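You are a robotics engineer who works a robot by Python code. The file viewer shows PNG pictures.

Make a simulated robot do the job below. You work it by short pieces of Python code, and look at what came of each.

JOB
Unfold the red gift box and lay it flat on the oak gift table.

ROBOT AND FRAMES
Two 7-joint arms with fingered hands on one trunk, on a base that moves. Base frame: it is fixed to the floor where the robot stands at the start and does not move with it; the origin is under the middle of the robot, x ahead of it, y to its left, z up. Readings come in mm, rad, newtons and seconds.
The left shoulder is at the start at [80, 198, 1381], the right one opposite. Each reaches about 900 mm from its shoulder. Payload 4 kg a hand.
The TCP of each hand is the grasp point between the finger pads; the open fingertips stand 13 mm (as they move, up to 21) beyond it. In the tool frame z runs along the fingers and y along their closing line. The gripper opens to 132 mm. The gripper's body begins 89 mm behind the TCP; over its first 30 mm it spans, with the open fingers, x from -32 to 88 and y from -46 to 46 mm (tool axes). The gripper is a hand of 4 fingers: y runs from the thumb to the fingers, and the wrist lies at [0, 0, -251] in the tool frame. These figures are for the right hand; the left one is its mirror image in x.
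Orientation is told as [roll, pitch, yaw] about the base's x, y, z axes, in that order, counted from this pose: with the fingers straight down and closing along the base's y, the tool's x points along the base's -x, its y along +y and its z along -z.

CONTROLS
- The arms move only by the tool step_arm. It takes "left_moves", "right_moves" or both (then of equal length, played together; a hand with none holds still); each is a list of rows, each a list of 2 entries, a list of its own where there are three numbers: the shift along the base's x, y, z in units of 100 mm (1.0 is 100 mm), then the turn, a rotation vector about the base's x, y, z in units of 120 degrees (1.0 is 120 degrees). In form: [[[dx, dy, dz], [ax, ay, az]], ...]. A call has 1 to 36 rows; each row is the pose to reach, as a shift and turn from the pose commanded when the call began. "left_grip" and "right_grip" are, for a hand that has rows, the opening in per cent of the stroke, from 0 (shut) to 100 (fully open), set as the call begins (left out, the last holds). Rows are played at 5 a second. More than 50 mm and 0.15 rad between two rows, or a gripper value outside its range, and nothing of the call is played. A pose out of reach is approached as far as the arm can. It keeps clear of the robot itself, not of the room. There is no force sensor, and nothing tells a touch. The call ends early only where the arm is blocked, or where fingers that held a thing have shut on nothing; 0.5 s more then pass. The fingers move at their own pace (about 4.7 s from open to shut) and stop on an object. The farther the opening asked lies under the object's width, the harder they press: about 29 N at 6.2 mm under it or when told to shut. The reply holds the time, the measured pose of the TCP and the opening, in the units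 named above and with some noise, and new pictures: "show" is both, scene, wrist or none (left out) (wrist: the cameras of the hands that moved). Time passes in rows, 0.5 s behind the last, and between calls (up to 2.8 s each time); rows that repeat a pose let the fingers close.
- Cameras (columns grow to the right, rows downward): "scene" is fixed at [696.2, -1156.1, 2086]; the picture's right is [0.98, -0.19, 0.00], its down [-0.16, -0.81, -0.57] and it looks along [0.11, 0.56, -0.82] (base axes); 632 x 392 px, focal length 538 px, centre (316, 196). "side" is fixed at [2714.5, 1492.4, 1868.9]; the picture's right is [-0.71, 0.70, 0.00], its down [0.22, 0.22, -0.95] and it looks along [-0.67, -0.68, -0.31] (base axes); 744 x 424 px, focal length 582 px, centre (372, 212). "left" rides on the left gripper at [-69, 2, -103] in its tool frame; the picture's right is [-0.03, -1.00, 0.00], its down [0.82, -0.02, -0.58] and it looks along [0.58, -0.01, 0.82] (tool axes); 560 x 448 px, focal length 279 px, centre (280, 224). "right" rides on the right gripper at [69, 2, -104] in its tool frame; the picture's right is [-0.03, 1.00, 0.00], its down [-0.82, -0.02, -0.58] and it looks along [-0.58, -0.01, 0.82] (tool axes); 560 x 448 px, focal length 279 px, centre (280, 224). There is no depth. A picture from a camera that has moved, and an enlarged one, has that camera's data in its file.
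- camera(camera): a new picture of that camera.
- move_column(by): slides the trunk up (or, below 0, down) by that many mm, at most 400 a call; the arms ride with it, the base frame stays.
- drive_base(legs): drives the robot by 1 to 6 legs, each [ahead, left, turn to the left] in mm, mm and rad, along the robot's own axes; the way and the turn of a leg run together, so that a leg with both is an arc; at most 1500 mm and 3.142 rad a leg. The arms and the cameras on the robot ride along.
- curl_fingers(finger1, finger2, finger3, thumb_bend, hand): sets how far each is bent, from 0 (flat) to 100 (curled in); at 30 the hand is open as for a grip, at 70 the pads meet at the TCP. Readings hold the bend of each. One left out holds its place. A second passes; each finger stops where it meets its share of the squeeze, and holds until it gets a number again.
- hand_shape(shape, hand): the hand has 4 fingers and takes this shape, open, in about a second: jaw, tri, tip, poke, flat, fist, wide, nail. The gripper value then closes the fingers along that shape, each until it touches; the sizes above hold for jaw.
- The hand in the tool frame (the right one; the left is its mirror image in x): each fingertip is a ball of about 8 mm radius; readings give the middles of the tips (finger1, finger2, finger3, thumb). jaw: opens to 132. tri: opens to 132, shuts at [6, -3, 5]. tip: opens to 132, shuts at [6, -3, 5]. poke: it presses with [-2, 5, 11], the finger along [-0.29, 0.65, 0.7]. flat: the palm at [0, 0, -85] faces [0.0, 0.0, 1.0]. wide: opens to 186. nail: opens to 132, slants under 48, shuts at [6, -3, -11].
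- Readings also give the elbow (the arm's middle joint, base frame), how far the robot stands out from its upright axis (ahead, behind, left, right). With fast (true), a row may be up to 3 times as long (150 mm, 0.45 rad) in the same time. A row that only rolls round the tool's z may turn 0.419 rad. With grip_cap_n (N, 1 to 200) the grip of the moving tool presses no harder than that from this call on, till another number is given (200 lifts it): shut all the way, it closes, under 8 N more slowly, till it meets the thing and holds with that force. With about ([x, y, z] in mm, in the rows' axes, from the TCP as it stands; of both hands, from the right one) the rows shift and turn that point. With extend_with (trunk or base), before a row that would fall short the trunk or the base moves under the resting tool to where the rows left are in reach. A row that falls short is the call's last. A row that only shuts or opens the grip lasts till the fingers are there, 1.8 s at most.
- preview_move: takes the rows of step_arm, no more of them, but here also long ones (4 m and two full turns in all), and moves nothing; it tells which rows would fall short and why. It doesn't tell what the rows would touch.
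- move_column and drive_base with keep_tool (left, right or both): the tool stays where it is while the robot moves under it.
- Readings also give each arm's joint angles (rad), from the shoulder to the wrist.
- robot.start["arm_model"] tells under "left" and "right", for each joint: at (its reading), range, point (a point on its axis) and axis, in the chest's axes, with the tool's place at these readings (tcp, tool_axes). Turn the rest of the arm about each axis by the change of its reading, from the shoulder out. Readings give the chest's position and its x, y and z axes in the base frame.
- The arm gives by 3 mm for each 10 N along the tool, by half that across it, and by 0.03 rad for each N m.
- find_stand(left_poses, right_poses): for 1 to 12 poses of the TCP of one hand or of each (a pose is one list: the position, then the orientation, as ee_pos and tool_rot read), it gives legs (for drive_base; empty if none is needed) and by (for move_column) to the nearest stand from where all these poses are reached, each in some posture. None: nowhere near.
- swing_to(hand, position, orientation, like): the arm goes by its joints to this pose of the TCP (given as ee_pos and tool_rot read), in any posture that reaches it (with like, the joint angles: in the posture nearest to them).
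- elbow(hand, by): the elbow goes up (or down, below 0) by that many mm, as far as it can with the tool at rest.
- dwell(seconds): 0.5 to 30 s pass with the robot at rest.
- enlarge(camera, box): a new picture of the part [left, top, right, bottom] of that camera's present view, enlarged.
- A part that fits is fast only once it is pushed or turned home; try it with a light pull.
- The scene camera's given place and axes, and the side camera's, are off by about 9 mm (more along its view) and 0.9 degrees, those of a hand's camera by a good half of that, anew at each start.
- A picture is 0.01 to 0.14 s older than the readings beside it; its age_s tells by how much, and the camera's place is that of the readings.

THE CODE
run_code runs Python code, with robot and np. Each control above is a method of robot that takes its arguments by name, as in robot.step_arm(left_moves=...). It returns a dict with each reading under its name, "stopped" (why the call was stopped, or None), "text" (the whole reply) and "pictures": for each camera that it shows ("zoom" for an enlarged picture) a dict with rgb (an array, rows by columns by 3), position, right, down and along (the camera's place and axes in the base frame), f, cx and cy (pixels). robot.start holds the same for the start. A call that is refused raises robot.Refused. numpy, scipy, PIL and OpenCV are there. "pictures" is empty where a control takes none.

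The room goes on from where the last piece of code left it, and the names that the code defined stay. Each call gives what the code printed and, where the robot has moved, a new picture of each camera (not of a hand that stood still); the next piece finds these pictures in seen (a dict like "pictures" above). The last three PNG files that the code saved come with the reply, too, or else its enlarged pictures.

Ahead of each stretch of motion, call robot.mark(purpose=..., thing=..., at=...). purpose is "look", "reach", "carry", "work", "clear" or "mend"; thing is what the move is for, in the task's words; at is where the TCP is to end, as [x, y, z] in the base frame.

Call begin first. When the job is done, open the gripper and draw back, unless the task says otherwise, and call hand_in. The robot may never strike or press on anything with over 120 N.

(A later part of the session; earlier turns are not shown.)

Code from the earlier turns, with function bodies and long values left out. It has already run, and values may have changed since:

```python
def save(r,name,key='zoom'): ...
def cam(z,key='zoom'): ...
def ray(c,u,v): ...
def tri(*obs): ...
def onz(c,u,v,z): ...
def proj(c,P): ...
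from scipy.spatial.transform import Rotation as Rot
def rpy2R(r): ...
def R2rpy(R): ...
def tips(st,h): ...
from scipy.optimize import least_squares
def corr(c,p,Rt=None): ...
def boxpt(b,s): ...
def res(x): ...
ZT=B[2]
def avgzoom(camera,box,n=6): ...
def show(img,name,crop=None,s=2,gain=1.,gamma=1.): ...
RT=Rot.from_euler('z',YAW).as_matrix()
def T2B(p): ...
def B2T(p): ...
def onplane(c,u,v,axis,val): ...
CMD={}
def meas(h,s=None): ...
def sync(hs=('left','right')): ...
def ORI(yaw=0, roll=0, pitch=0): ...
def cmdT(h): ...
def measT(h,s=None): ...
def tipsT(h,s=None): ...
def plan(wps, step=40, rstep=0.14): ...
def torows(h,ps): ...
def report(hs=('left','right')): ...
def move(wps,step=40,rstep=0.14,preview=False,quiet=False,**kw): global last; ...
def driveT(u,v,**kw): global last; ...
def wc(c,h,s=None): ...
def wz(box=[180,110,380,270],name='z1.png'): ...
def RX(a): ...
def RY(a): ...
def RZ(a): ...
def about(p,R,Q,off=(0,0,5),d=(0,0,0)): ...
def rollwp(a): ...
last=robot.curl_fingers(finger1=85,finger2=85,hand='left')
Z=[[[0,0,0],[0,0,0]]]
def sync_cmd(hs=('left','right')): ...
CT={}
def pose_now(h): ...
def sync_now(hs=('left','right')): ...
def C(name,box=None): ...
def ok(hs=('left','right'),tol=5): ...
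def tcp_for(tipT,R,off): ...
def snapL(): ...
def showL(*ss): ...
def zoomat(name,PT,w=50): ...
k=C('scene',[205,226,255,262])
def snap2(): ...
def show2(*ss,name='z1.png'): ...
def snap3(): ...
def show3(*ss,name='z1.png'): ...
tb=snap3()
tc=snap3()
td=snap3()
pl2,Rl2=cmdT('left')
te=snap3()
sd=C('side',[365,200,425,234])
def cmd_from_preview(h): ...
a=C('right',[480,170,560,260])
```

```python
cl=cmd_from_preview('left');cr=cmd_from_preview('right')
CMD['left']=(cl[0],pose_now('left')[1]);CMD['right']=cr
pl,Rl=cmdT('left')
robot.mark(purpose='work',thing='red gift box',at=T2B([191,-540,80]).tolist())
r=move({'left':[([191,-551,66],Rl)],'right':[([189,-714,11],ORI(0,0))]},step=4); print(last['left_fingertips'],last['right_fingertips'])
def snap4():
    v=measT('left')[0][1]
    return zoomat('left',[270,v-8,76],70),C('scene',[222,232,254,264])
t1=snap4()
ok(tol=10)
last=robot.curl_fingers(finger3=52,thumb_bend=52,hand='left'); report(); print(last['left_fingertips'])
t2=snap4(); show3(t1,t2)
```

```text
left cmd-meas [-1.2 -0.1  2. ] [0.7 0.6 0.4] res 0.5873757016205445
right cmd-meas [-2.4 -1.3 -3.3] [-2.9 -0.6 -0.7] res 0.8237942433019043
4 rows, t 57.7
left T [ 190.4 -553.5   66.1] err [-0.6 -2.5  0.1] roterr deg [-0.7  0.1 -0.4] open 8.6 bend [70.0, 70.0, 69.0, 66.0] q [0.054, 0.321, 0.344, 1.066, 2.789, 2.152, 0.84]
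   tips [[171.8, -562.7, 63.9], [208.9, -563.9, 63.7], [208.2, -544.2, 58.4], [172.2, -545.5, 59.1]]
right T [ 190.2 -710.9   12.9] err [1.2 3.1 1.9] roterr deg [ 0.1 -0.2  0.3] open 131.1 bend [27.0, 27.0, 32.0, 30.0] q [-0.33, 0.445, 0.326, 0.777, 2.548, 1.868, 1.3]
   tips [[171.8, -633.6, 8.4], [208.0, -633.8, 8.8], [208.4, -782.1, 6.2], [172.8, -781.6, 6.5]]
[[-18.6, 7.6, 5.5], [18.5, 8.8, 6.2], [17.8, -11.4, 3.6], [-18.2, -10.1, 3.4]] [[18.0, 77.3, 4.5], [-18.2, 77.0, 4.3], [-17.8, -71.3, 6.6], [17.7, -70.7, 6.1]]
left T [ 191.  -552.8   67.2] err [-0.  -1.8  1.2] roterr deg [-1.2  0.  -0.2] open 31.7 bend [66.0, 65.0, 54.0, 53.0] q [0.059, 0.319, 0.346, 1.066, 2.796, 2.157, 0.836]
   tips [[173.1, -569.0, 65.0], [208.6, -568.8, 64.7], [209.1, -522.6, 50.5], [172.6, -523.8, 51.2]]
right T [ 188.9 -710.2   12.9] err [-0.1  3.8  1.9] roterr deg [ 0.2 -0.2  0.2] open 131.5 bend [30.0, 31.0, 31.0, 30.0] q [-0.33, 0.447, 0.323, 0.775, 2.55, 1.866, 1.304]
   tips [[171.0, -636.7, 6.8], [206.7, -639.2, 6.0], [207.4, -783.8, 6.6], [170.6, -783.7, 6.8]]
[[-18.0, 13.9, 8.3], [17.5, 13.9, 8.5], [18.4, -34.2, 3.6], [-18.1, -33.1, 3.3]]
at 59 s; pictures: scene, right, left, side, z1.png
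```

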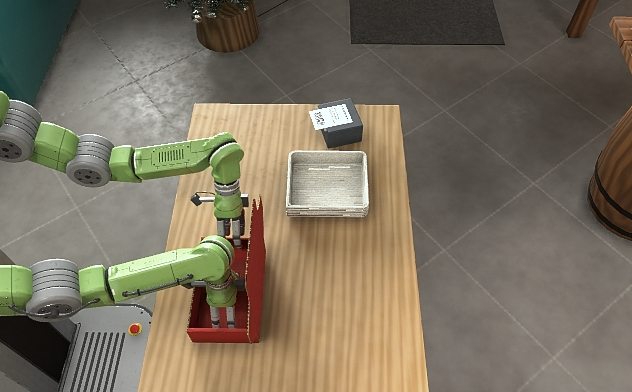

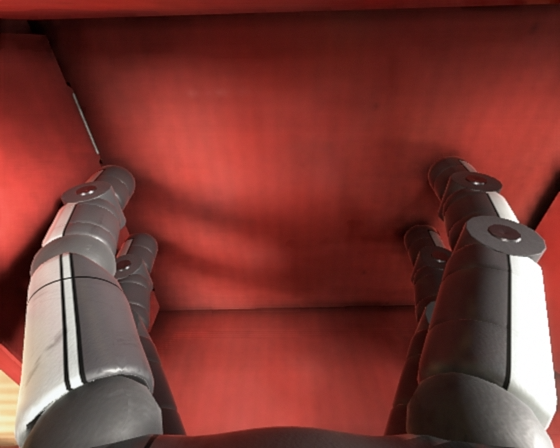

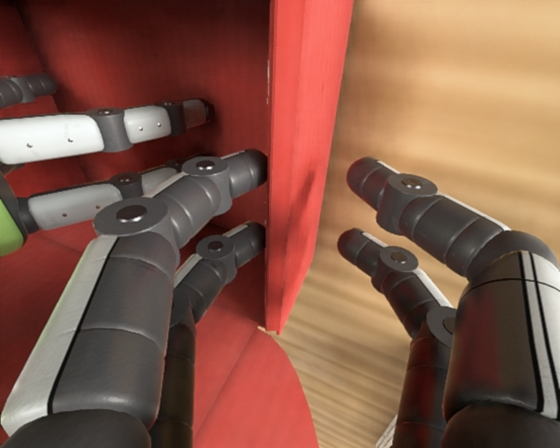

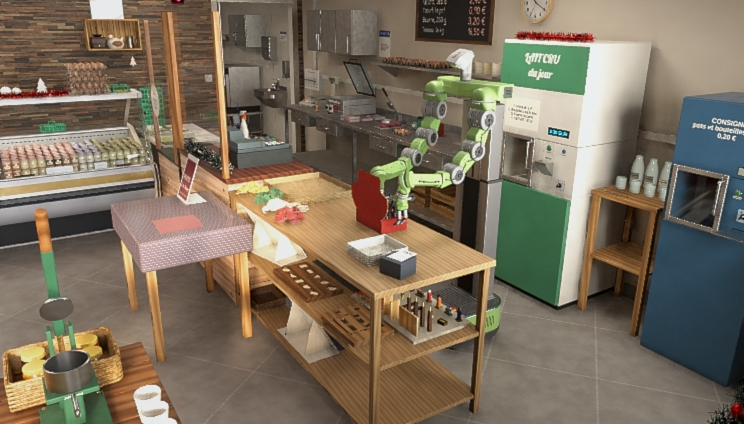

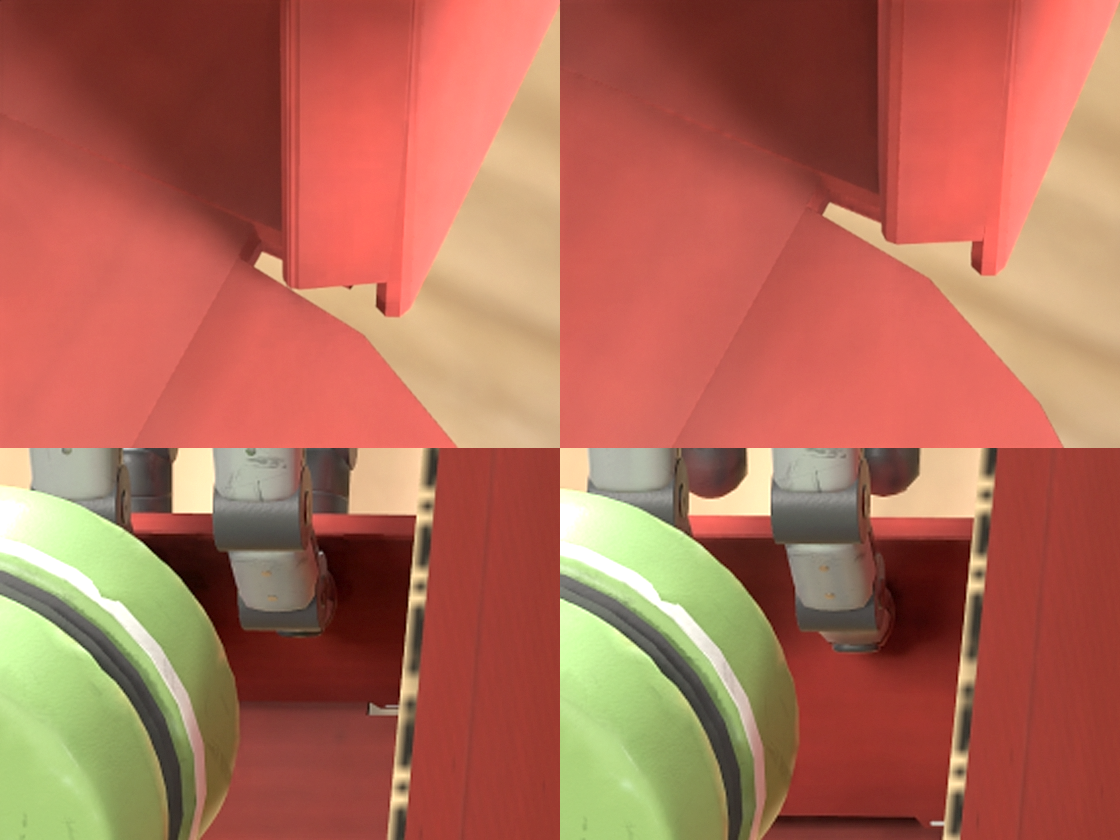

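```python
pl,Rl=cmdT('left'); offc=[0,14,8]
path=[(-570,72),(-567,77.5),(-556,78),(-545,78.5)]
robot.mark(purpose='work',thing='red gift box',at=T2B(tcp_for([191,-520,74],Rl,offc)).tolist())
r=move({'left':[(tcp_for([191,v,z],Rl,offc),Rl) for v,z in path]},step=[8,7,4,4]); report(['right']); print(last['left_fingertips'])
def views(sb=[345,185,445,242],kb=[160,195,290,300]):
    global k,sd
    sd=C('side',sb);show(sd['rgb'],'z1.png',s=1.5)
    k=C('scene',kb);show(k['rgb'],'z2.png',s=1.5)
views()
```

```text
9 rows, t 61.3
left T [ 191.1 -529.3   82.4] err [ 0.3 -0.2  1.6] roterr deg [-1.1 -0.2 -0.2] open 27.4 bend [69.0, 68.0, 53.0, 53.0] q [0.106, 0.318, 0.38, 1.07, 2.751, 2.232, 0.761]
   tips [[173.2, -540.6, 80.7], [209.4, -540.8, 80.3], [209.2, -495.9, 64.3], [172.8, -500.2, 66.4]]
right T [ 189.3 -712.7   10.5] err [ 0.3  1.3 -0.5] roterr deg [ 0.1  0.2 -0. ] open 131.3 bend [30.0, 30.0, 29.0, 30.0] q [-0.328, 0.449, 0.319, 0.77, 2.55, 1.864, 1.304]
   tips [[171.6, -639.1, 5.9], [207.8, -639.5, 5.5], [208.2, -788.2, 6.1], [170.7, -787.5, 6.1]]
[[-18.0, 9.7, 5.8], [18.2, 10.0, 6.5], [18.4, -37.6, 3.8], [-18.1, -33.1, 3.3]]
at 61 s; pictures: scene, left, side, z1.png, z2.png
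```

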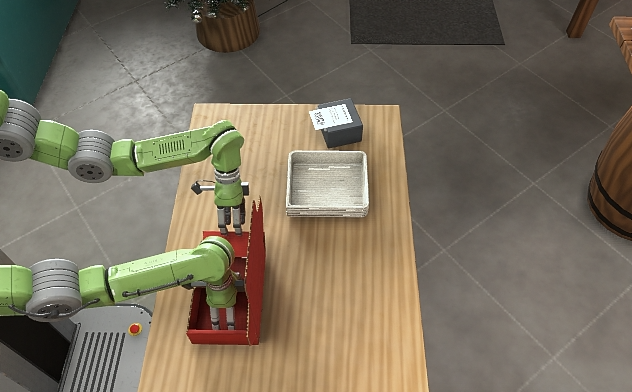

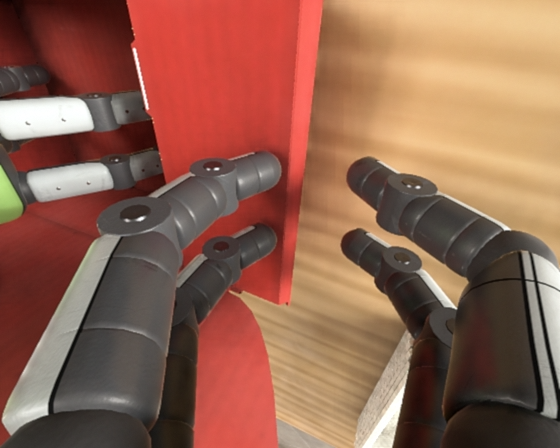

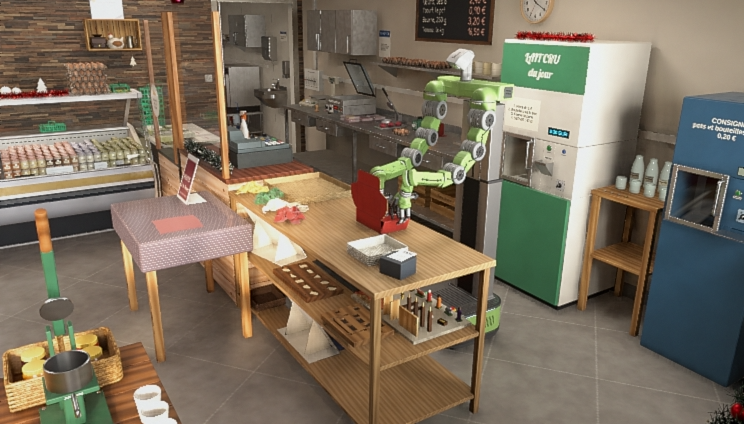

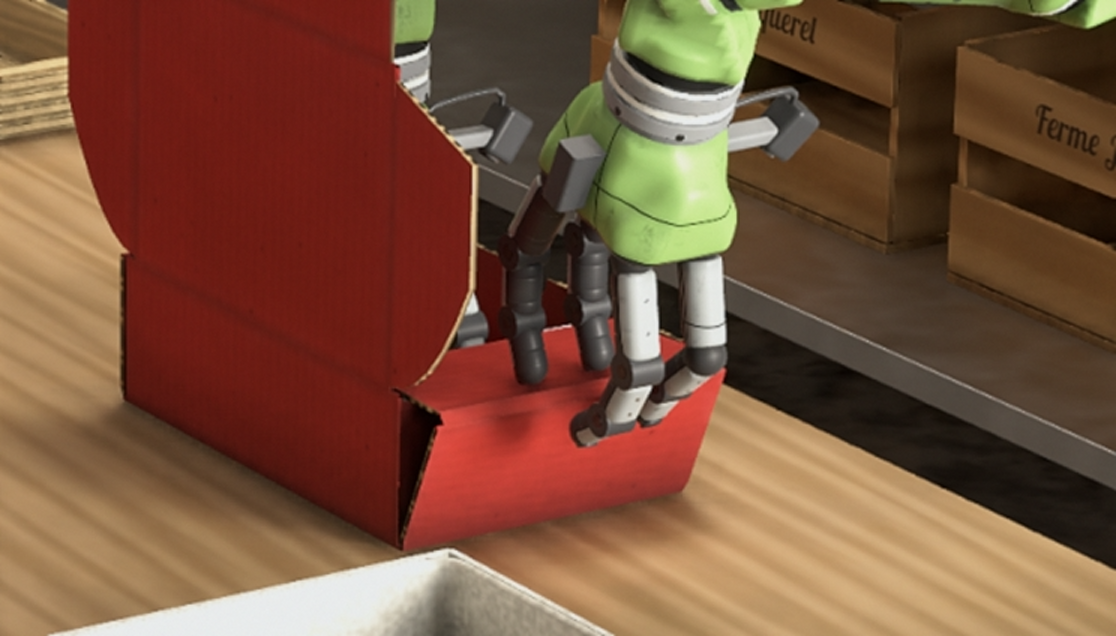

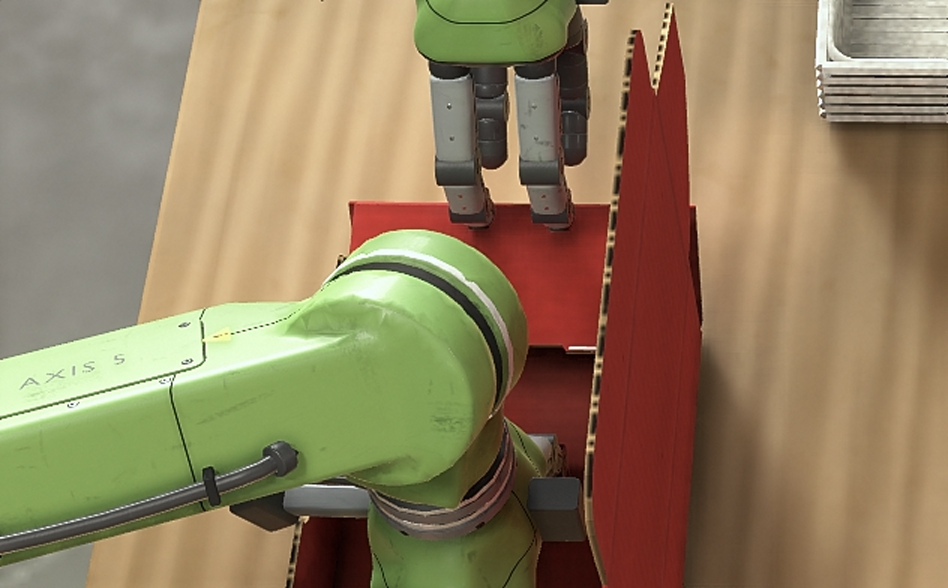

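```python
L_=C('left')
def sc(c,s,u,v): return (c,u/s,v/s)
for nm,o in dict(apex_back=((L_,290,304),sc(sd,1.5,441,425)),apex_front=(sc(k,1.5,350,202),sc(sd,1.5,725,370)),bead=((L_,141,78),sc(sd,1.5,563,326))).items():
    x,e=tri(*o);print(nm,B2T(x),e)
print(B2T(onz(k,580/1.5,350/1.5,ZT+70)),B2T(onz(k,540/1.5,346/1.5,ZT+70)))
print(B2T(onz(sd,405/1.5,550/1.5,ZT)),B2T(onz(sd,682/1.5,490/1.5,ZT)),B2T(onz(k,703/1.5,330/1.5,ZT)))
```

```text
apex_back [ 268.7 -526.8   68.4] [0.9, 0.9]
apex_front [ 110.3 -526.7   67.5] [0.0, 0.0]
bead [ 145.2 -607.3   71. ] [1.2, 1.2]
[ 224.3 -604.5   70. ] [ 206.2 -602.7   70. ]
[ 269.3 -554.5    0. ] [ 112.7 -554.3    0. ] [ 270.7 -555.6    0. ]
at 61 s; pictures: none, as the robot has not moved
```

```python
offc=[0,10,6]
def LT(v,z,roll,u=190): 
    R=ORI(180,roll); return (tcp_for([u,v,z],R,offc),R)
CMD['left']=(CMD['left'][0],pose_now('left')[1])
robot.mark(purpose='work',thing='red gift box',at=T2B(LT(-424,9,5)[0]).tolist())
r=move({'left':[LT(-562,93,-22),LT(-606,93,-20),LT(-620,80,-19),LT(-619,58,-18),LT(-606,53,-17)]},step=45); ok(['left'])
views()
```

```text
STOPPED stopped in row 5 (left hand): the arm was blocked; the commanded pose is now the measured one
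left T [ 204.2 -591.7   88.4] err [14.2  3.  32.5] roterr deg [ 3.1 -1.2  0.7] open 33.9 bend [69.0, 69.0, 57.0, 51.0] q [-0.091, 0.354, 0.38, 1.073, 2.616, 2.183, 0.958]
   tips [[186.5, -603.0, 84.0], [222.4, -600.3, 84.0], [221.6, -563.2, 77.5], [185.6, -554.4, 73.7]]
Traceback (most recent call last):
  File "code47", line 7, in <module>
    r=move({'left':[LT(-562,93,-22),LT(-606,93,-20),LT(-620,80,-19),LT(-619,58,-18),LT(-606,53,-17)]},step=45); ok(['left'])
                                                                                                                ~~^^^^^^^^^^
  File "code24", line 4, in ok
    if last['stopped'] or np.linalg.norm(measT(h)[0]-cmdT(h)[0])>tol: raise RuntimeError('off track '+h)
                                                                      ^^^^^^^^^^^^^^^^^^^^^^^^^^^^^^^^^^
RuntimeError: off track left
at 63 s; pictures: scene, left, side
```

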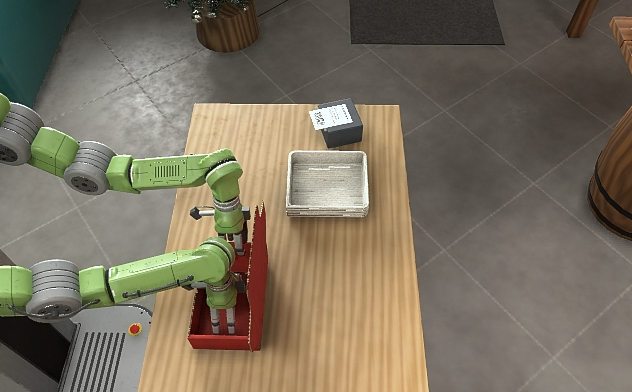

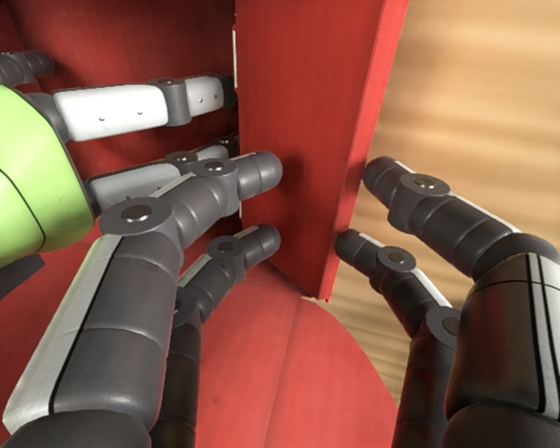

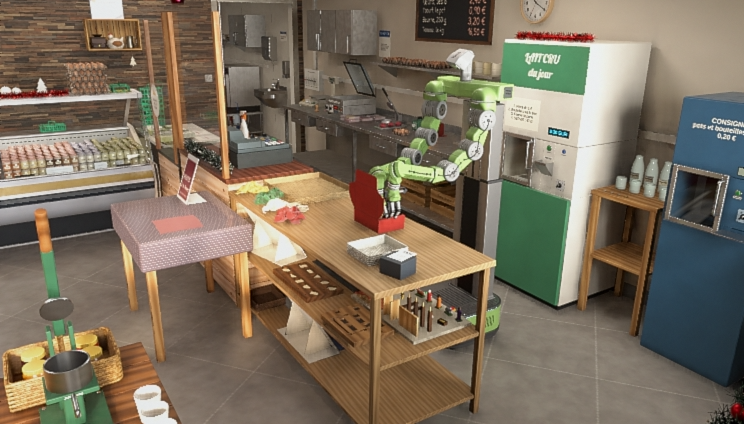

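```python
report(); views()
for h in ('left','right'):
    c=cmd_from_preview(h); p,R=pose_now(h); print('   now',B2T(p),np.degrees(R2rpy(RT.T@R)),'cmd',B2T(c[0]),np.degrees(R2rpy(RT.T@c[1])))
L_=C('left');R_=C('right');show(np.hstack([L_['rgb'],R_['rgb']]),'z3.png',s=1.5,gain=1.2,gamma=.85)
```

```text
left T [ 204.2 -591.7   88.4] err [0. 0. 0.] roterr deg [0. 0. 0.] open 33.9 bend [69.0, 69.0, 57.0, 51.0] q [-0.091, 0.354, 0.38, 1.073, 2.616, 2.183, 0.958]
   tips [[186.5, -603.0, 84.0], [222.4, -600.3, 84.0], [221.6, -563.2, 77.5], [185.6, -554.4, 73.7]]
right T [ 190.1 -714.4   11.8] err [ 1.1 -0.4  0.8] roterr deg [ 0.1  0.3 -0. ] open 131.1 bend [29.0, 30.0, 29.0, 30.0] q [-0.326, 0.456, 0.318, 0.764, 2.548, 1.866, 1.3]
   tips [[172.3, -640.1, 6.7], [208.6, -641.2, 6.7], [208.3, -787.6, 6.4], [171.1, -788.5, 6.4]]
left cmd-meas [-2.2  4.6 -4.9] [-1.6  2.7  4.6] res 9.741941322018363
   now [ 202.  -592.    84.4] [  14.4    1.  -179.6] cmd [ 202.  -587.1   83.5] [  15.4   -1.6 -174.7]
right cmd-meas [-0.9  0.7 -2.5] [-0.3  0.6  0.4] res 1.0692133871986016
   now [ 190.1 -714.8   10.8] [-0.  -0.  -0.1] cmd [ 189.2 -713.7    9.3] [-0.3  0.9  0.4]
at 64 s; pictures: scene, left, side, z1.png, z2.png, z3.png
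```

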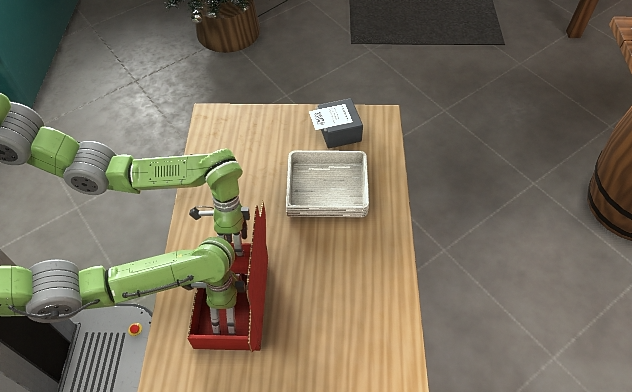

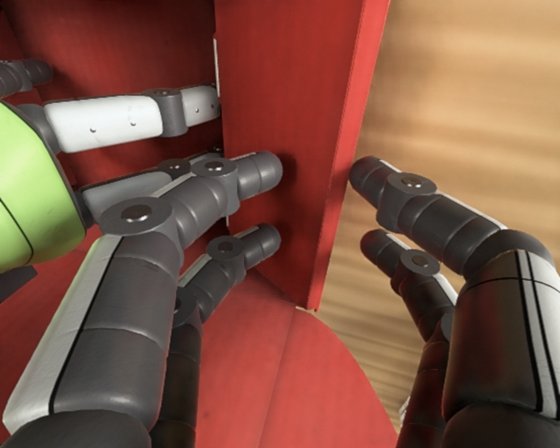

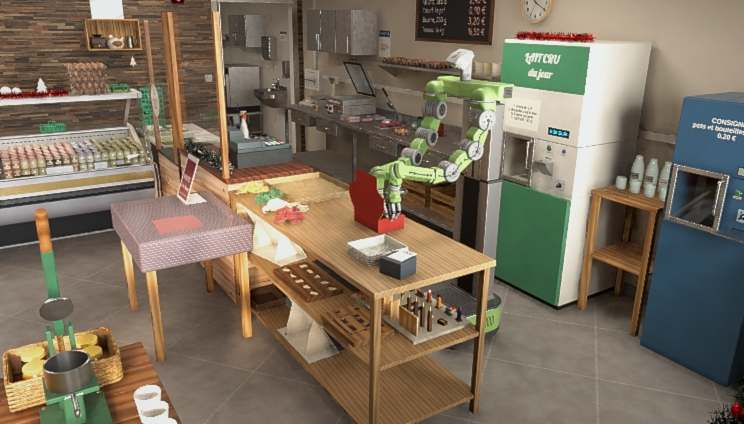

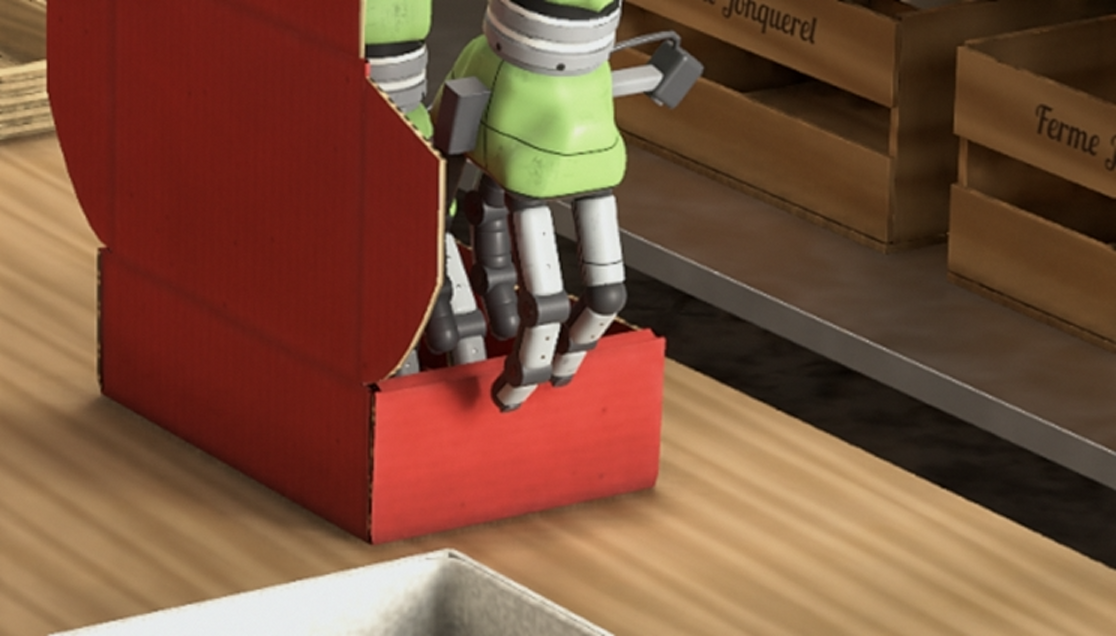

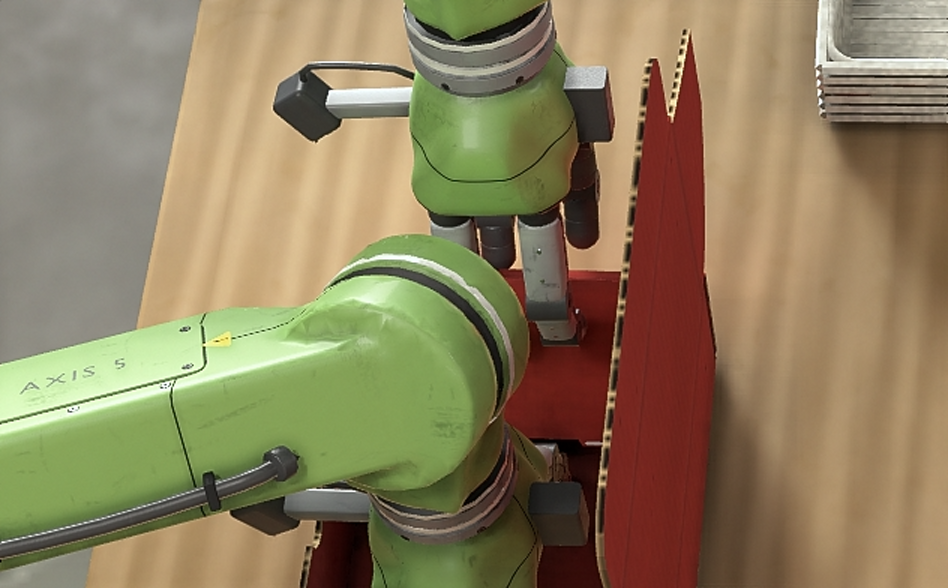

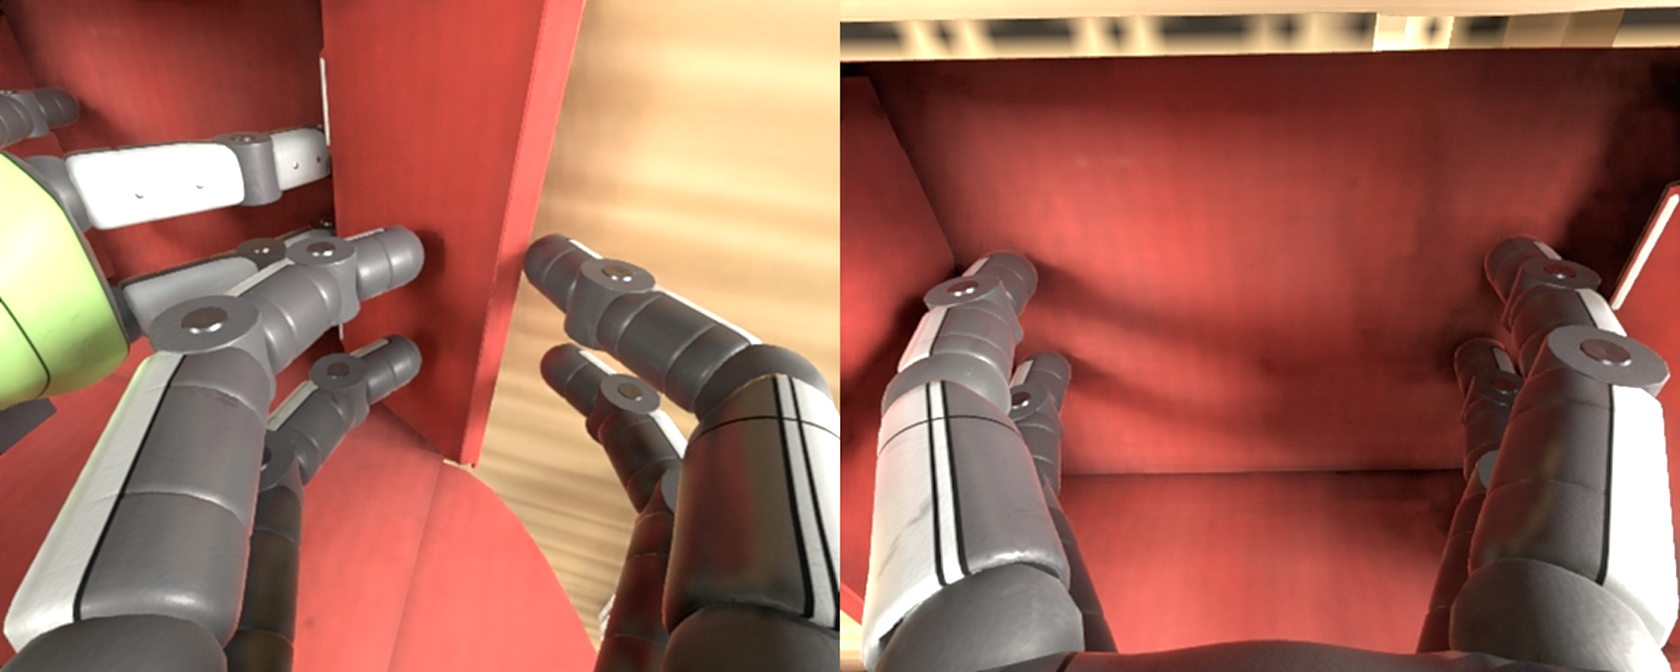

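```python
def toolpt(u,v,x=28.5):
    p,A=CT['right']; d=A@np.array([(u-280)/279.1,(v-224)/279.1,1]); return p+d*(x-p[0])/d[0]
JT={}
for ty,(dip,pip) in {6:((340,174),(409,217)),23:((384,175),(459,222)),74:((479,182),(508,233))}.items():
    JT[ty]=(toolpt(*dip,27.5)[1:],toolpt(*pip,29.5)[1:]); print(ty,JT[ty],np.linalg.norm(JT[ty][0]-JT[ty][1]),np.linalg.norm(JT[ty][0]-[ty,5]))
# block and camera extents from the scene picture of the left hand
p,R=pose_now('left')
for nm,a,b in (('block top outer',(610,68),(455,97)),('cam',(305,105),(678,70))):
    x,e=tri(sc(k,1.5,*a),sc(sd,1.5,*b));print(nm,R.T@(x-p),e)
print('box corner',B2T(onz(sd,372/1.5,544/1.5,ZT)),B2T(onz(sd,657/1.5,486/1.5,ZT)),B2T(onz(k,716/1.5,358/1.5,ZT)),B2T(onz(sd,101/1.5,394/1.5,ZT)))
```

```text
6 (array([ 22.4, -16. ]), array([ 34.2, -45.9])) 32.222992177577396 26.593746082250675
23 (array([ 36.9, -17.6]), array([ 45.2, -48.6])) 32.09432365801574 26.517031784126853
74 (array([ 64.8, -24.3]), array([ 53.8, -53.3])) 31.040896264192586 30.674949004331783
block top outer [  49.6   -8.5 -136.3] [0.5, 0.5]
cam [ -80.7   -0.4 -125.9] [1.5, 1.5]
box corner [ 277.9 -569.     0. ] [ 119.6 -564.9    0. ] [ 277.8 -570.6    0. ] [ 276.1 -814.2    0. ]
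at 64 s; pictures: none, as the robot has not moved
```

```python
TY=[6,23,74]
def hand_pts(h,yp,ym):
    P=[];Rr=[];N=[]
    for sgn,ty,nm in ((1,yp,'P'),(-1,ym,'M')):
        dip=[np.interp(ty,TY,[JT[t][0][i] for t in TY]) for i in (0,1)];pip=[np.interp(ty,TY,[JT[t][1][i] for t in TY]) for i in (0,1)]
        ch=np.array([[ty,5],dip,pip,[35,-92]])
        for x in (18,-18):
            for j,(rad,n2) in enumerate(((8,'dist'),(10,'mid'),(11,'prox'))):
                for s in np.linspace(0,1,7)[:-1]:
                    q=ch[j]*(1-s)+ch[j+1]*s;P.append([x,sgn*q[0],q[1]]);Rr.append(rad);N.append(nm+('tip' if j==0 and s==0 else n2))
    for x in (-22,0,22):
        for y in (-33,-11,11,33):
            for z in (-100,-125): P.append([x,y,z]);Rr.append(14);N.append('palm')
    for z in (-100,-115,-130): P.append([-40,0,z]);Rr.append(14);N.append('block')
    P.append([78,0,-120]);Rr.append(24);N.append('cam');P.append([50,0,-122]);Rr.append(10);N.append('cam')
    for z in (-150,-175,-200): P.append([0,0,z]);Rr.append(38);N.append('wrist')
    P.append([0,0,-245]);Rr.append(55);N.append('wrist')
    P=np.array(P,float)
    if h=='left': P[:,0]*=-1
    return P,np.array(Rr,float),np.array(N)
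EARL=72
def boxmodel(uc,vc,yaw=0,L=(90,90,90),R=(90,90,90),F=90,Bk=90,lid=0,ears=(90,90,90,90)):
    # ears: FL,BL,FR,BR ; fold angles in degrees, 0 = flat
    pan={}; ex,ey,ez=np.eye(3); rad=np.radians
    pan['base']=(np.array([-78.5,-123,1.5]),157*ex,246*ey)
    for s,A,n in ((1,L,'L'),(-1,R,'R')):
        p=np.array([0,s*123,1.5]);a=0
        for ang,ln,hw,n2 in zip(A,(70.6,7.5,70),(80,74,74),('out','strip','in')):
            a+=ang;d=s*ey*np.cos(rad(a))+ez*np.sin(rad(a));pan[n+n2]=(p-hw*ex,2*hw*ex,ln*d);p=p+ln*d
    for s,ang,n,es in ((-1,F,'F',(ears[0],ears[2])),(1,Bk,'B',(ears[1],ears[3]))):
        p=np.array([s*78.5,0,1.5]);d=s*ex*np.cos(rad(ang))+ez*np.sin(rad(ang));nr=-s*ex*np.sin(rad(ang))+ez*np.cos(rad(ang))
        pan[n]=(p-120*ey,240*ey,71.5*d)
        for sy,e,n2 in ((1,es[0],'L'),(-1,es[1],'R')):
            pan['ear'+n+n2]=(p+sy*119.5*ey+3*d,65*d,EARL*(sy*ey*np.cos(rad(e))+nr*np.sin(rad(e))))
        if s==1:
            p=p+71.5*d;d=ex*np.cos(rad(ang+lid))+ez*np.sin(rad(ang+lid))
            pan['lid']=(p-113*ey,226*ey,219*d);pan['dust']=(p-177*ey+35*d,354*ey,100*d);pan['dust2']=(p-145*ey+8*d,290*ey,138*d)
    Q=RZ(yaw);c=np.array([uc,vc,0.])
    return {n:(c+Q@o,Q@a,Q@b) for n,(o,a,b) in pan.items()}
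def pdist(P,pn):
    o,a,b=pn;q=P-o
    s=np.clip(q@a/(a@a),0,1);t=np.clip(q@b/(b@b),0,1)
    return np.linalg.norm(q-s[:,None]*a-t[:,None]*b,axis=1)-1.5
def check(h,poses,ys,boxes,other=None,thr=6,start=True):
    poses=([cmdT(h)] if start else [])+list(poses)
    for i in range(len(poses)-1):
        y=ys[i] if isinstance(ys,list) else ys; bx=boxes[i] if isinstance(boxes,list) else boxes
        P,Rr,N=hand_pts(h,*y);res={}
        rv=Rot.from_matrix(poses[i+1][1]@poses[i][1].T).as_rotvec()
        for s in ([1.] if isinstance(boxes,list) else np.linspace(0,1,9)[1:]):
            W=np.array(poses[i][0])*(1-s)+np.array(poses[i+1][0])*s+P@(Rot.from_rotvec(rv*s).as_matrix()@poses[i][1]).T
            ds={n:pdist(W,pn)-Rr for n,pn in bx.items()};ds['table']=W[:,2]-Rr
            ds['basket']=np.linalg.norm(W-np.clip(W,[320,-437,0],[546,-240,62]),axis=1)-Rr
            if other is not None:
                oh,op,oy=other;P2,R2,_=hand_pts(oh,*oy);W2=np.array(op[0])+P2@op[1].T
                ds['hand']=(np.linalg.norm(W[:,None]-W2[None],axis=2)-R2[None]).min(1)-Rr
            for n,d in ds.items():
                for part in set(N[d<thr]): res[(part,n)]=min(res.get((part,n),99),d[N==part].min())
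        print(' seg',i,np.round(poses[i+1][0]),', '.join(f'{a}-{b} {d:.0f}' for (a,b),d in sorted(res.items())))
offc=[0,10,6]
def LT(v,z,roll,u=196,off=None): 
    R=ORI(180,roll); return (tcp_for([u,v,z],R,offc if off is None else off),R)
p,R=pose_now('left');CMD['left']=(p,R)
c=cmd_from_preview('right');CMD['right']=(c[0],pose_now('right')[1])
bm=boxmodel(198,-691,L=(68,44,68),ears=(70,70,90,90))
oth=('right',measT('right'),(74,74))
for op in (60,74):
  for roll in (-8,0):
    off=[0,op,5];print(op,roll)
    check('left',[LT(-630,95,roll,off=off),LT(-630,60,roll,off=off),LT(-620,55,roll,off=off)],(op,op),bm,oth,thr=10,start=False)
print('asym');check('left',[LT(-630,95,-8),LT(-630,60,-8),LT(-617,57,-8)],(10,74),bm,oth,thr=10,start=False)
```

```text
right cmd-meas [-0.9  0.7 -2.5] [-0.3  0.6  0.4] res 1.0692133871986016
60 -8
 seg 0 [ 196. -570.   57.] Pdist-Lin 2, Pmid-Lin 4, Ptip-Lin 6, Ptip-hand 9
 seg 1 [ 196. -560.   52.] Pdist-Lin -8, Pmid-Lin -4, Ptip-Lin 10
60 0
 seg 0 [ 196. -570.   65.] Pdist-Lin 5, Pmid-Lin 7, Ptip-Lin 6, Ptip-hand 9
 seg 1 [ 196. -560.   60.] Pdist-Lin -6, Pmid-Lin -3, Ptip-Lin 10
74 -8
 seg 0 [ 196. -556.   55.] Pdist-Lin -1, Pmid-Lin 3, Ptip-Lin 6, Ptip-hand 9
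 seg 1 [ 196. -546.   50.] Pdist-Lin -9, Pmid-Lin -3, Ptip-Lin 10
74 0
 seg 0 [ 196. -556.   65.] Pdist-Lin 2, Pmid-Lin 5, Ptip-Lin 6, Ptip-hand 9
 seg 1 [ 196. -546.   60.] Pdist-Lin -9, Pmid-Lin -1, Ptip-Lin 10
asym
 seg 0 [ 196. -619.   65.] Mdist-Lin -9, Mdist-Lout -9, Mdist-Lstrip -6, Mdist-earBL -9, Mdist-earFL -9, Mmid-Lin -6, Mmid-Lout 5, Mmid-Lstrip -2, Mmid-earBL -1, Mmid-earFL -1, Mtip-Lin -8, Mtip-Lout -9, Mtip-Lstrip -7, Mtip-earBL -8, Mtip-earFL -6, Pdist-Lin 8, Pdist-hand 7, Pmid-hand 4, Pprox-hand 7, Ptip-Lin 6, Ptip-hand 10
 seg 1 [ 196. -606.   62.] Mdist-Lin -9, Mdist-Lout -9, Mdist-Lstrip -9, Mdist-earBL -9, Mdist-earFL -8, Mmid-Lin -8, Mmid-Lout -1, Mmid-Lstrip -8, Mmid-earBL -2, Mmid-earFL -2, Mtip-Lout -6, Mtip-Lstrip 9, Mtip-earBL -6, Mtip-earFL -5, Pdist-Lin 0, Pdist-hand 8, Pmid-Lin 5, Pmid-hand 5, Pprox-hand 9, Ptip-Lin 7
at 64 s; pictures: scene, side
```

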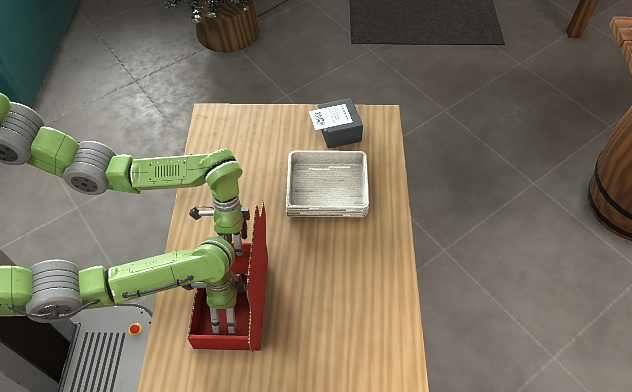

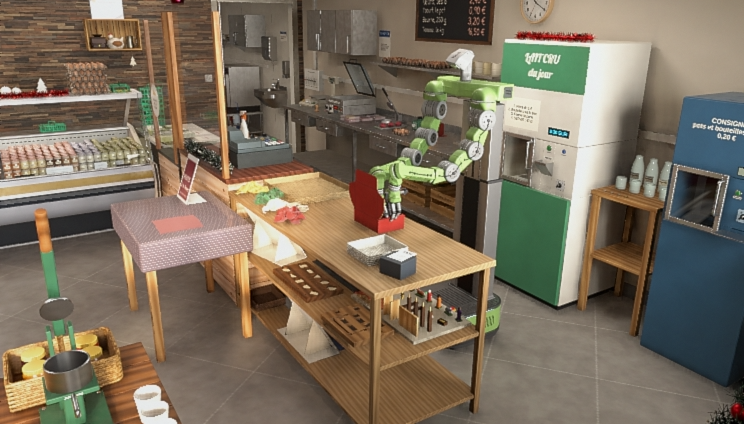

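```python
wl=[([199,-578,108],ORI(180,-12)),([197,-565,120],ORI(180,-4)),([196,-578,125],ORI(180,20))]
wr=[([190,-714,55],ORI(0,0)),([192,-728,110],ORI(0,1)),([196,-805,108],ORI(0,4))]
check('left',wl,[(20,40),(40,45),(50,50)],bm,('right',wr[1],(50,50)),thr=10)
check('right',wr,[(74,74),(65,65),(50,50)],bm,('left',wl[2],(50,50)),thr=10)
r=move({'left':wl,'right':wr},step=20,preview=True)
```

```text
seg 0 [ 199 -578  108] Mdist-Lin -7, Mdist-Lout 4, Mdist-Lstrip -3, Mdist-earBL -2, Mdist-earFL -2, Mmid-Lin 10, Mmid-Lstrip 10, Mtip-Lin -9, Mtip-Lout 3, Mtip-Lstrip -3, Mtip-earBL -6, Mtip-earFL -4, Pdist-Lin 8, Ptip-Lin 4
 seg 1 [ 197 -565  120] 
 seg 2 [ 196 -578  125] wrist-hand -39
 seg 0 [ 190 -714   55] Mdist-base 4, Mdist-table 7, Mtip-Rin 9, Mtip-base -1, Mtip-table 2, Pdist-base 4, Pdist-table 7, Ptip-base -1, Ptip-table 2, wrist-hand -34
 seg 1 [ 192 -728  110] Pprox-hand 10, wrist-hand -43
 seg 2 [ 196 -805  108] wrist-hand -28
10 rows every row is in reach
left fingertips at the last pose, as now bent (base frame): [[601.0, -454.0, 939.0], [636.0, -460.0, 939.0], [646.0, -413.0, 958.0], [609.0, -415.0, 955.0]]
right fingertips at the last pose, as now bent (base frame): [[570.0, -600.0, 932.0], [605.0, -607.0, 931.0], [574.0, -752.0, 922.0], [539.0, -744.0, 922.0]]
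at 64 s; pictures: scene, side
```

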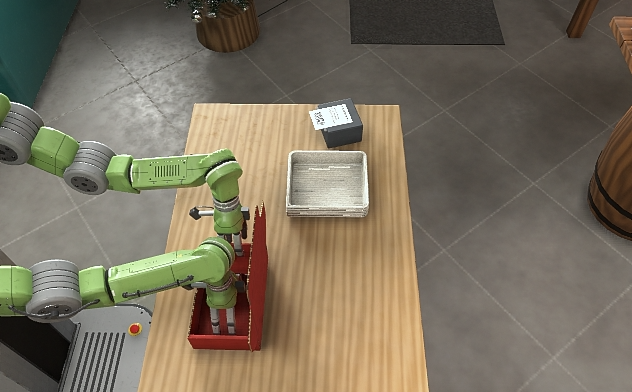

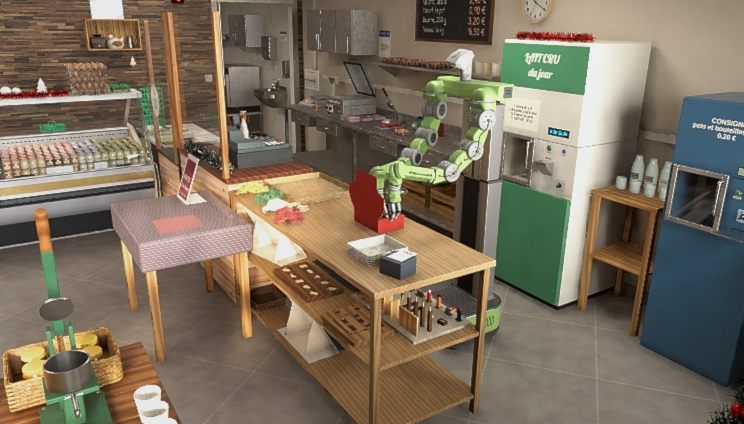

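```python
robot.mark(purpose='mend',thing='red gift box',at=T2B(wl[-1][0]).tolist())
r=move({'left':wl,'right':wr},step=16,left_grip=64,right_grip=26); ok()
views(kb=[150,190,310,365])
```

```text
12 rows, t 67.6
left T [ 194.7 -574.8  124. ] err [-1.3  3.2 -1. ] roterr deg [-0.4 -0.2  0.4] open 84.2 bend [44.0, 44.0, 44.0, 45.0] q [-0.337, 0.393, 0.527, 0.88, 1.868, 2.433, 0.888]
   tips [[177.5, -620.0, 101.0], [212.6, -619.8, 102.8], [212.6, -525.7, 136.7], [176.0, -526.1, 135.9]]
right T [ 195.6 -803.6  108.7] err [-0.4  1.4  0.7] roterr deg [0.2 0.3 0.1] open 33.9 bend [60.0, 60.0, 60.0, 59.0] q [-0.117, 0.258, 0.651, 0.915, 2.382, 2.288, 0.869]
   tips [[177.3, -778.3, 105.9], [213.0, -779.0, 105.5], [213.3, -828.1, 101.7], [177.4, -828.3, 102.2]]
at 68 s; pictures: scene, right, left, side, z1.png, z2.png
```

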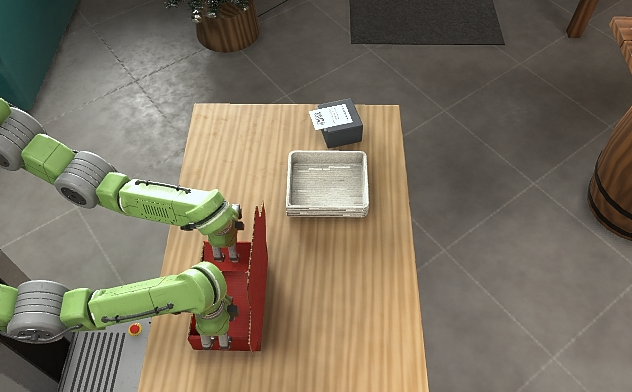

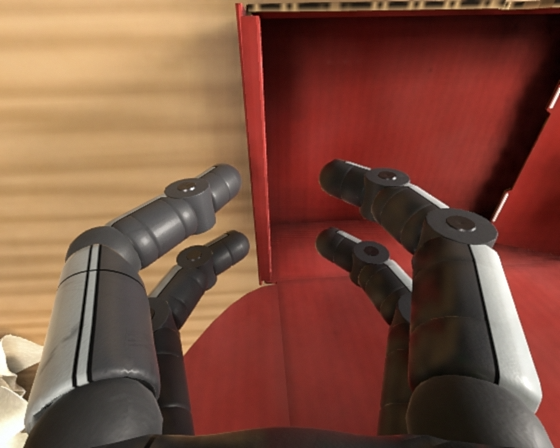

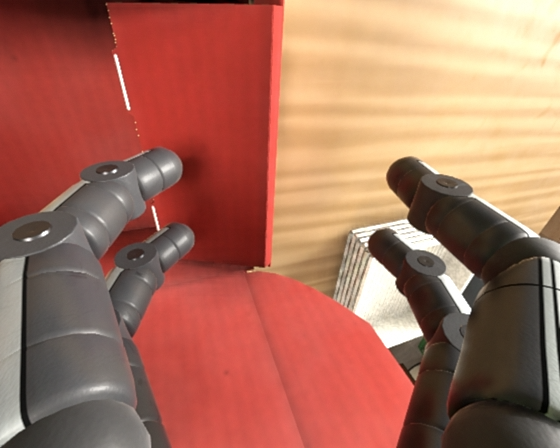

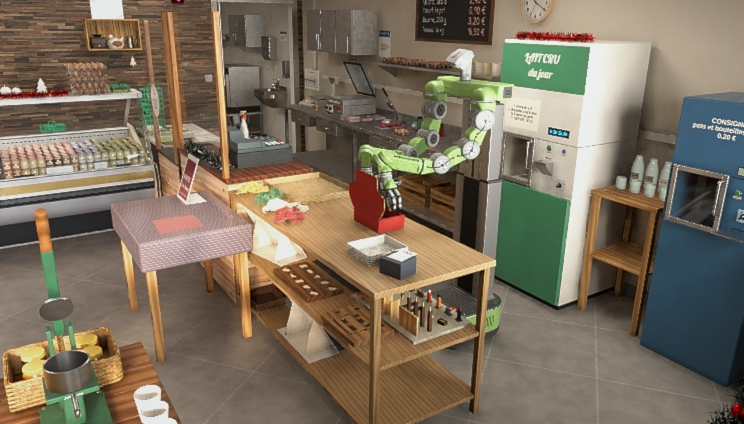

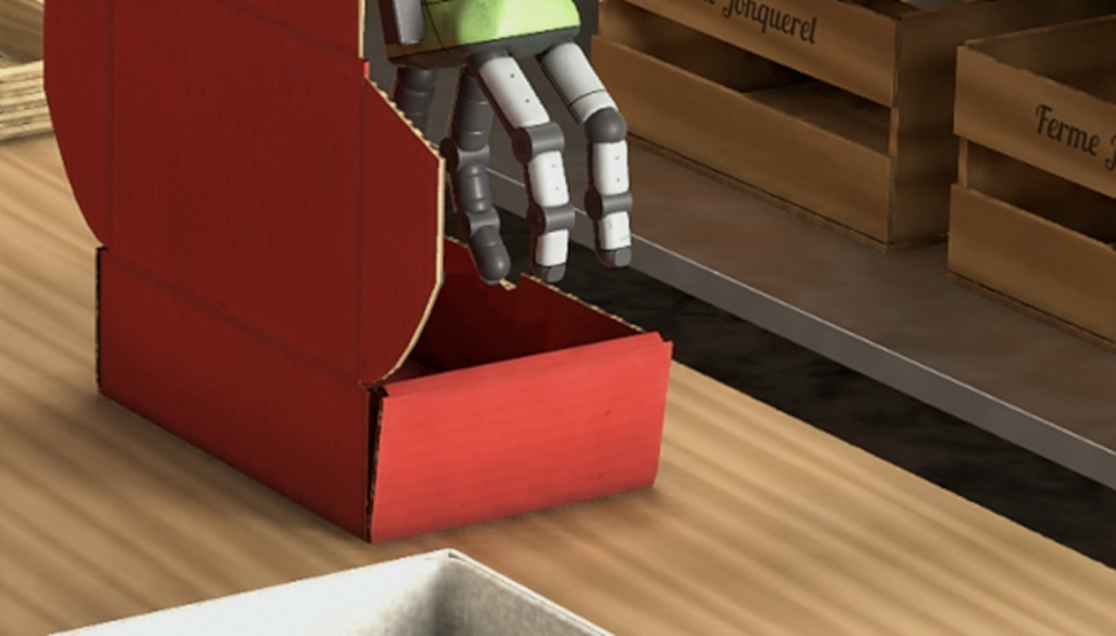

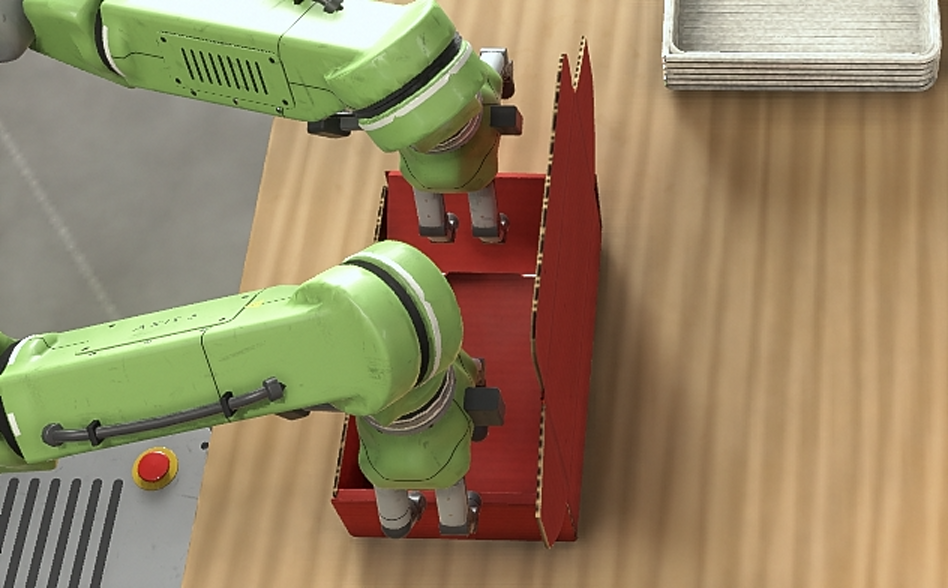

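```python
L_=C('left');R_=C('right')
for nm,o in dict(apex_back=((L_,269,267),sc(sd,1.5,385,398)),apex_front=(sc(k,1.5,386,171),sc(sd,1.5,671,343)),bead_b=((L_,153,206),(R_,507,192)),bead_f=((L_,129,110),(R_,551,108))).items():
    x,e=tri(*o);print(nm,B2T(x),e)
for uv in [(237,4),(260,16),(260,285),(273,283)]: print('R',B2T(onz(R_,*uv,ZT+73.6)))
for uv in [(352,537),(577,540),(603,222)]: print('S bot',B2T(onz(k,uv[0]/1.5,uv[1]/1.5,ZT)))
bm=boxmodel(197,-692,L=(85,50,83))
o,a,b=bm['Lin'];print(o,o+b)
offc=[0,50,5]
hook=[LT(-642,75,20),LT(-645,45,20),LT(-638,20,20),LT(-622,14,20)]
check('left',hook,(50,50),bm,('right',([196,-808,60],ORI(0,4)),(10,10)),thr=10)
```

```text
apex_back [ 277.5 -562.    73.6] [0.9, 0.9]
apex_front [ 118.  -559.1   72.7] [0.1, 0.1]
bead_b [ 227.4 -635.4   44. ] [0.5, 0.5]
bead_f [ 167.7 -634.5   44.2] [1.1, 1.1]
R [ 116.6 -817.7   73.6]
R [ 120.5 -809.    73.6]
R [ 273.5 -819.3   73.6]
R [ 272.4 -810.    73.6]
S bot [ 114.7 -817.2    0. ]
S bot [ 275.1 -817.8    0. ]
S bot [ 277.8 -562.     0. ]
[ 123.  -568.2   77.1] [ 123.  -623.3   34. ]
 seg 0 [ 196. -597.   97.] 
 seg 1 [ 196. -600.   67.] Mdist-Lin 8, Mdist-Lout 6, Mdist-Lstrip 6, Mtip-Lin 8, Mtip-Lout 4, Mtip-Lstrip 4
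 seg 2 [ 196. -593.   42.] Mdist-Lin 7, Mdist-Lout 4, Mdist-Lstrip 4, Mmid-Lin 5, Mmid-Lout 2, Mmid-Lstrip 2, Mtip-Lin 9, Mtip-Lout 4, Mtip-Lstrip 4, Pdist-Lin 9, Ptip-Lin 8, Ptip-base 9
 seg 3 [ 196. -577.   36.] Mdist-Lout 5, Mdist-Lstrip 5, Mmid-Lin 6, Mmid-Lout 4, Mmid-Lstrip 4, Pdist-Lin -2, Pdist-base 7, Pdist-table 10, Pmid-Lin -1, Ptip-Lin 9, Ptip-base 3, Ptip-table 6
at 68 s; pictures: none, as the robot has not moved
```

```python
bm=boxmodel(196,-693,L=(85,45,76))
o,a,b=bm['Lin'];print(o,o+b)
offc=[0,62,5]
RR0=ORI(0,4); prw=np.array([195,-811,60.])
hook=[LT(-650,85,22),LT(-653,55,22),LT(-651,34,22),LT(-643,28,22)]
check('left',hook,(62,62),bm,('right',(prw,RR0),(10,10)),thr=12)
check('right',[([195,-812,90],RR0),(prw,RR0)],(25,25),bm,thr=12)
r=move({'left':hook,'right':[([195,-812,90],RR0)]+[(prw,RR0)]*3},preview=True)
```

```text
[ 122.  -568.7   77.6] [ 122.  -631.6   46.9]
 seg 0 [ 196. -594.  113.] 
 seg 1 [ 196. -597.   83.] 
 seg 2 [ 196. -595.   62.] Pdist-Lin 12, Ptip-Lin 11
 seg 3 [ 196. -587.   56.] Pdist-Lin 6, Pmid-Lin 9
 seg 0 [ 195 -812   90] 
 seg 1 [ 195. -811.   60.] Mtip-Rout 10, Mtip-Rstrip 11
4 rows every row is in reach
left fingertips at the last pose, as now bent (base frame): [[591.0, -500.0, 855.0], [626.0, -508.0, 856.0], [645.0, -417.0, 893.0], [610.0, -409.0, 893.0]]
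right fingertips at the last pose, as now bent (base frame): [[558.0, -653.0, 881.0], [593.0, -661.0, 881.0], [582.0, -709.0, 877.0], [547.0, -702.0, 877.0]]
at 68 s; pictures: scene, side
```

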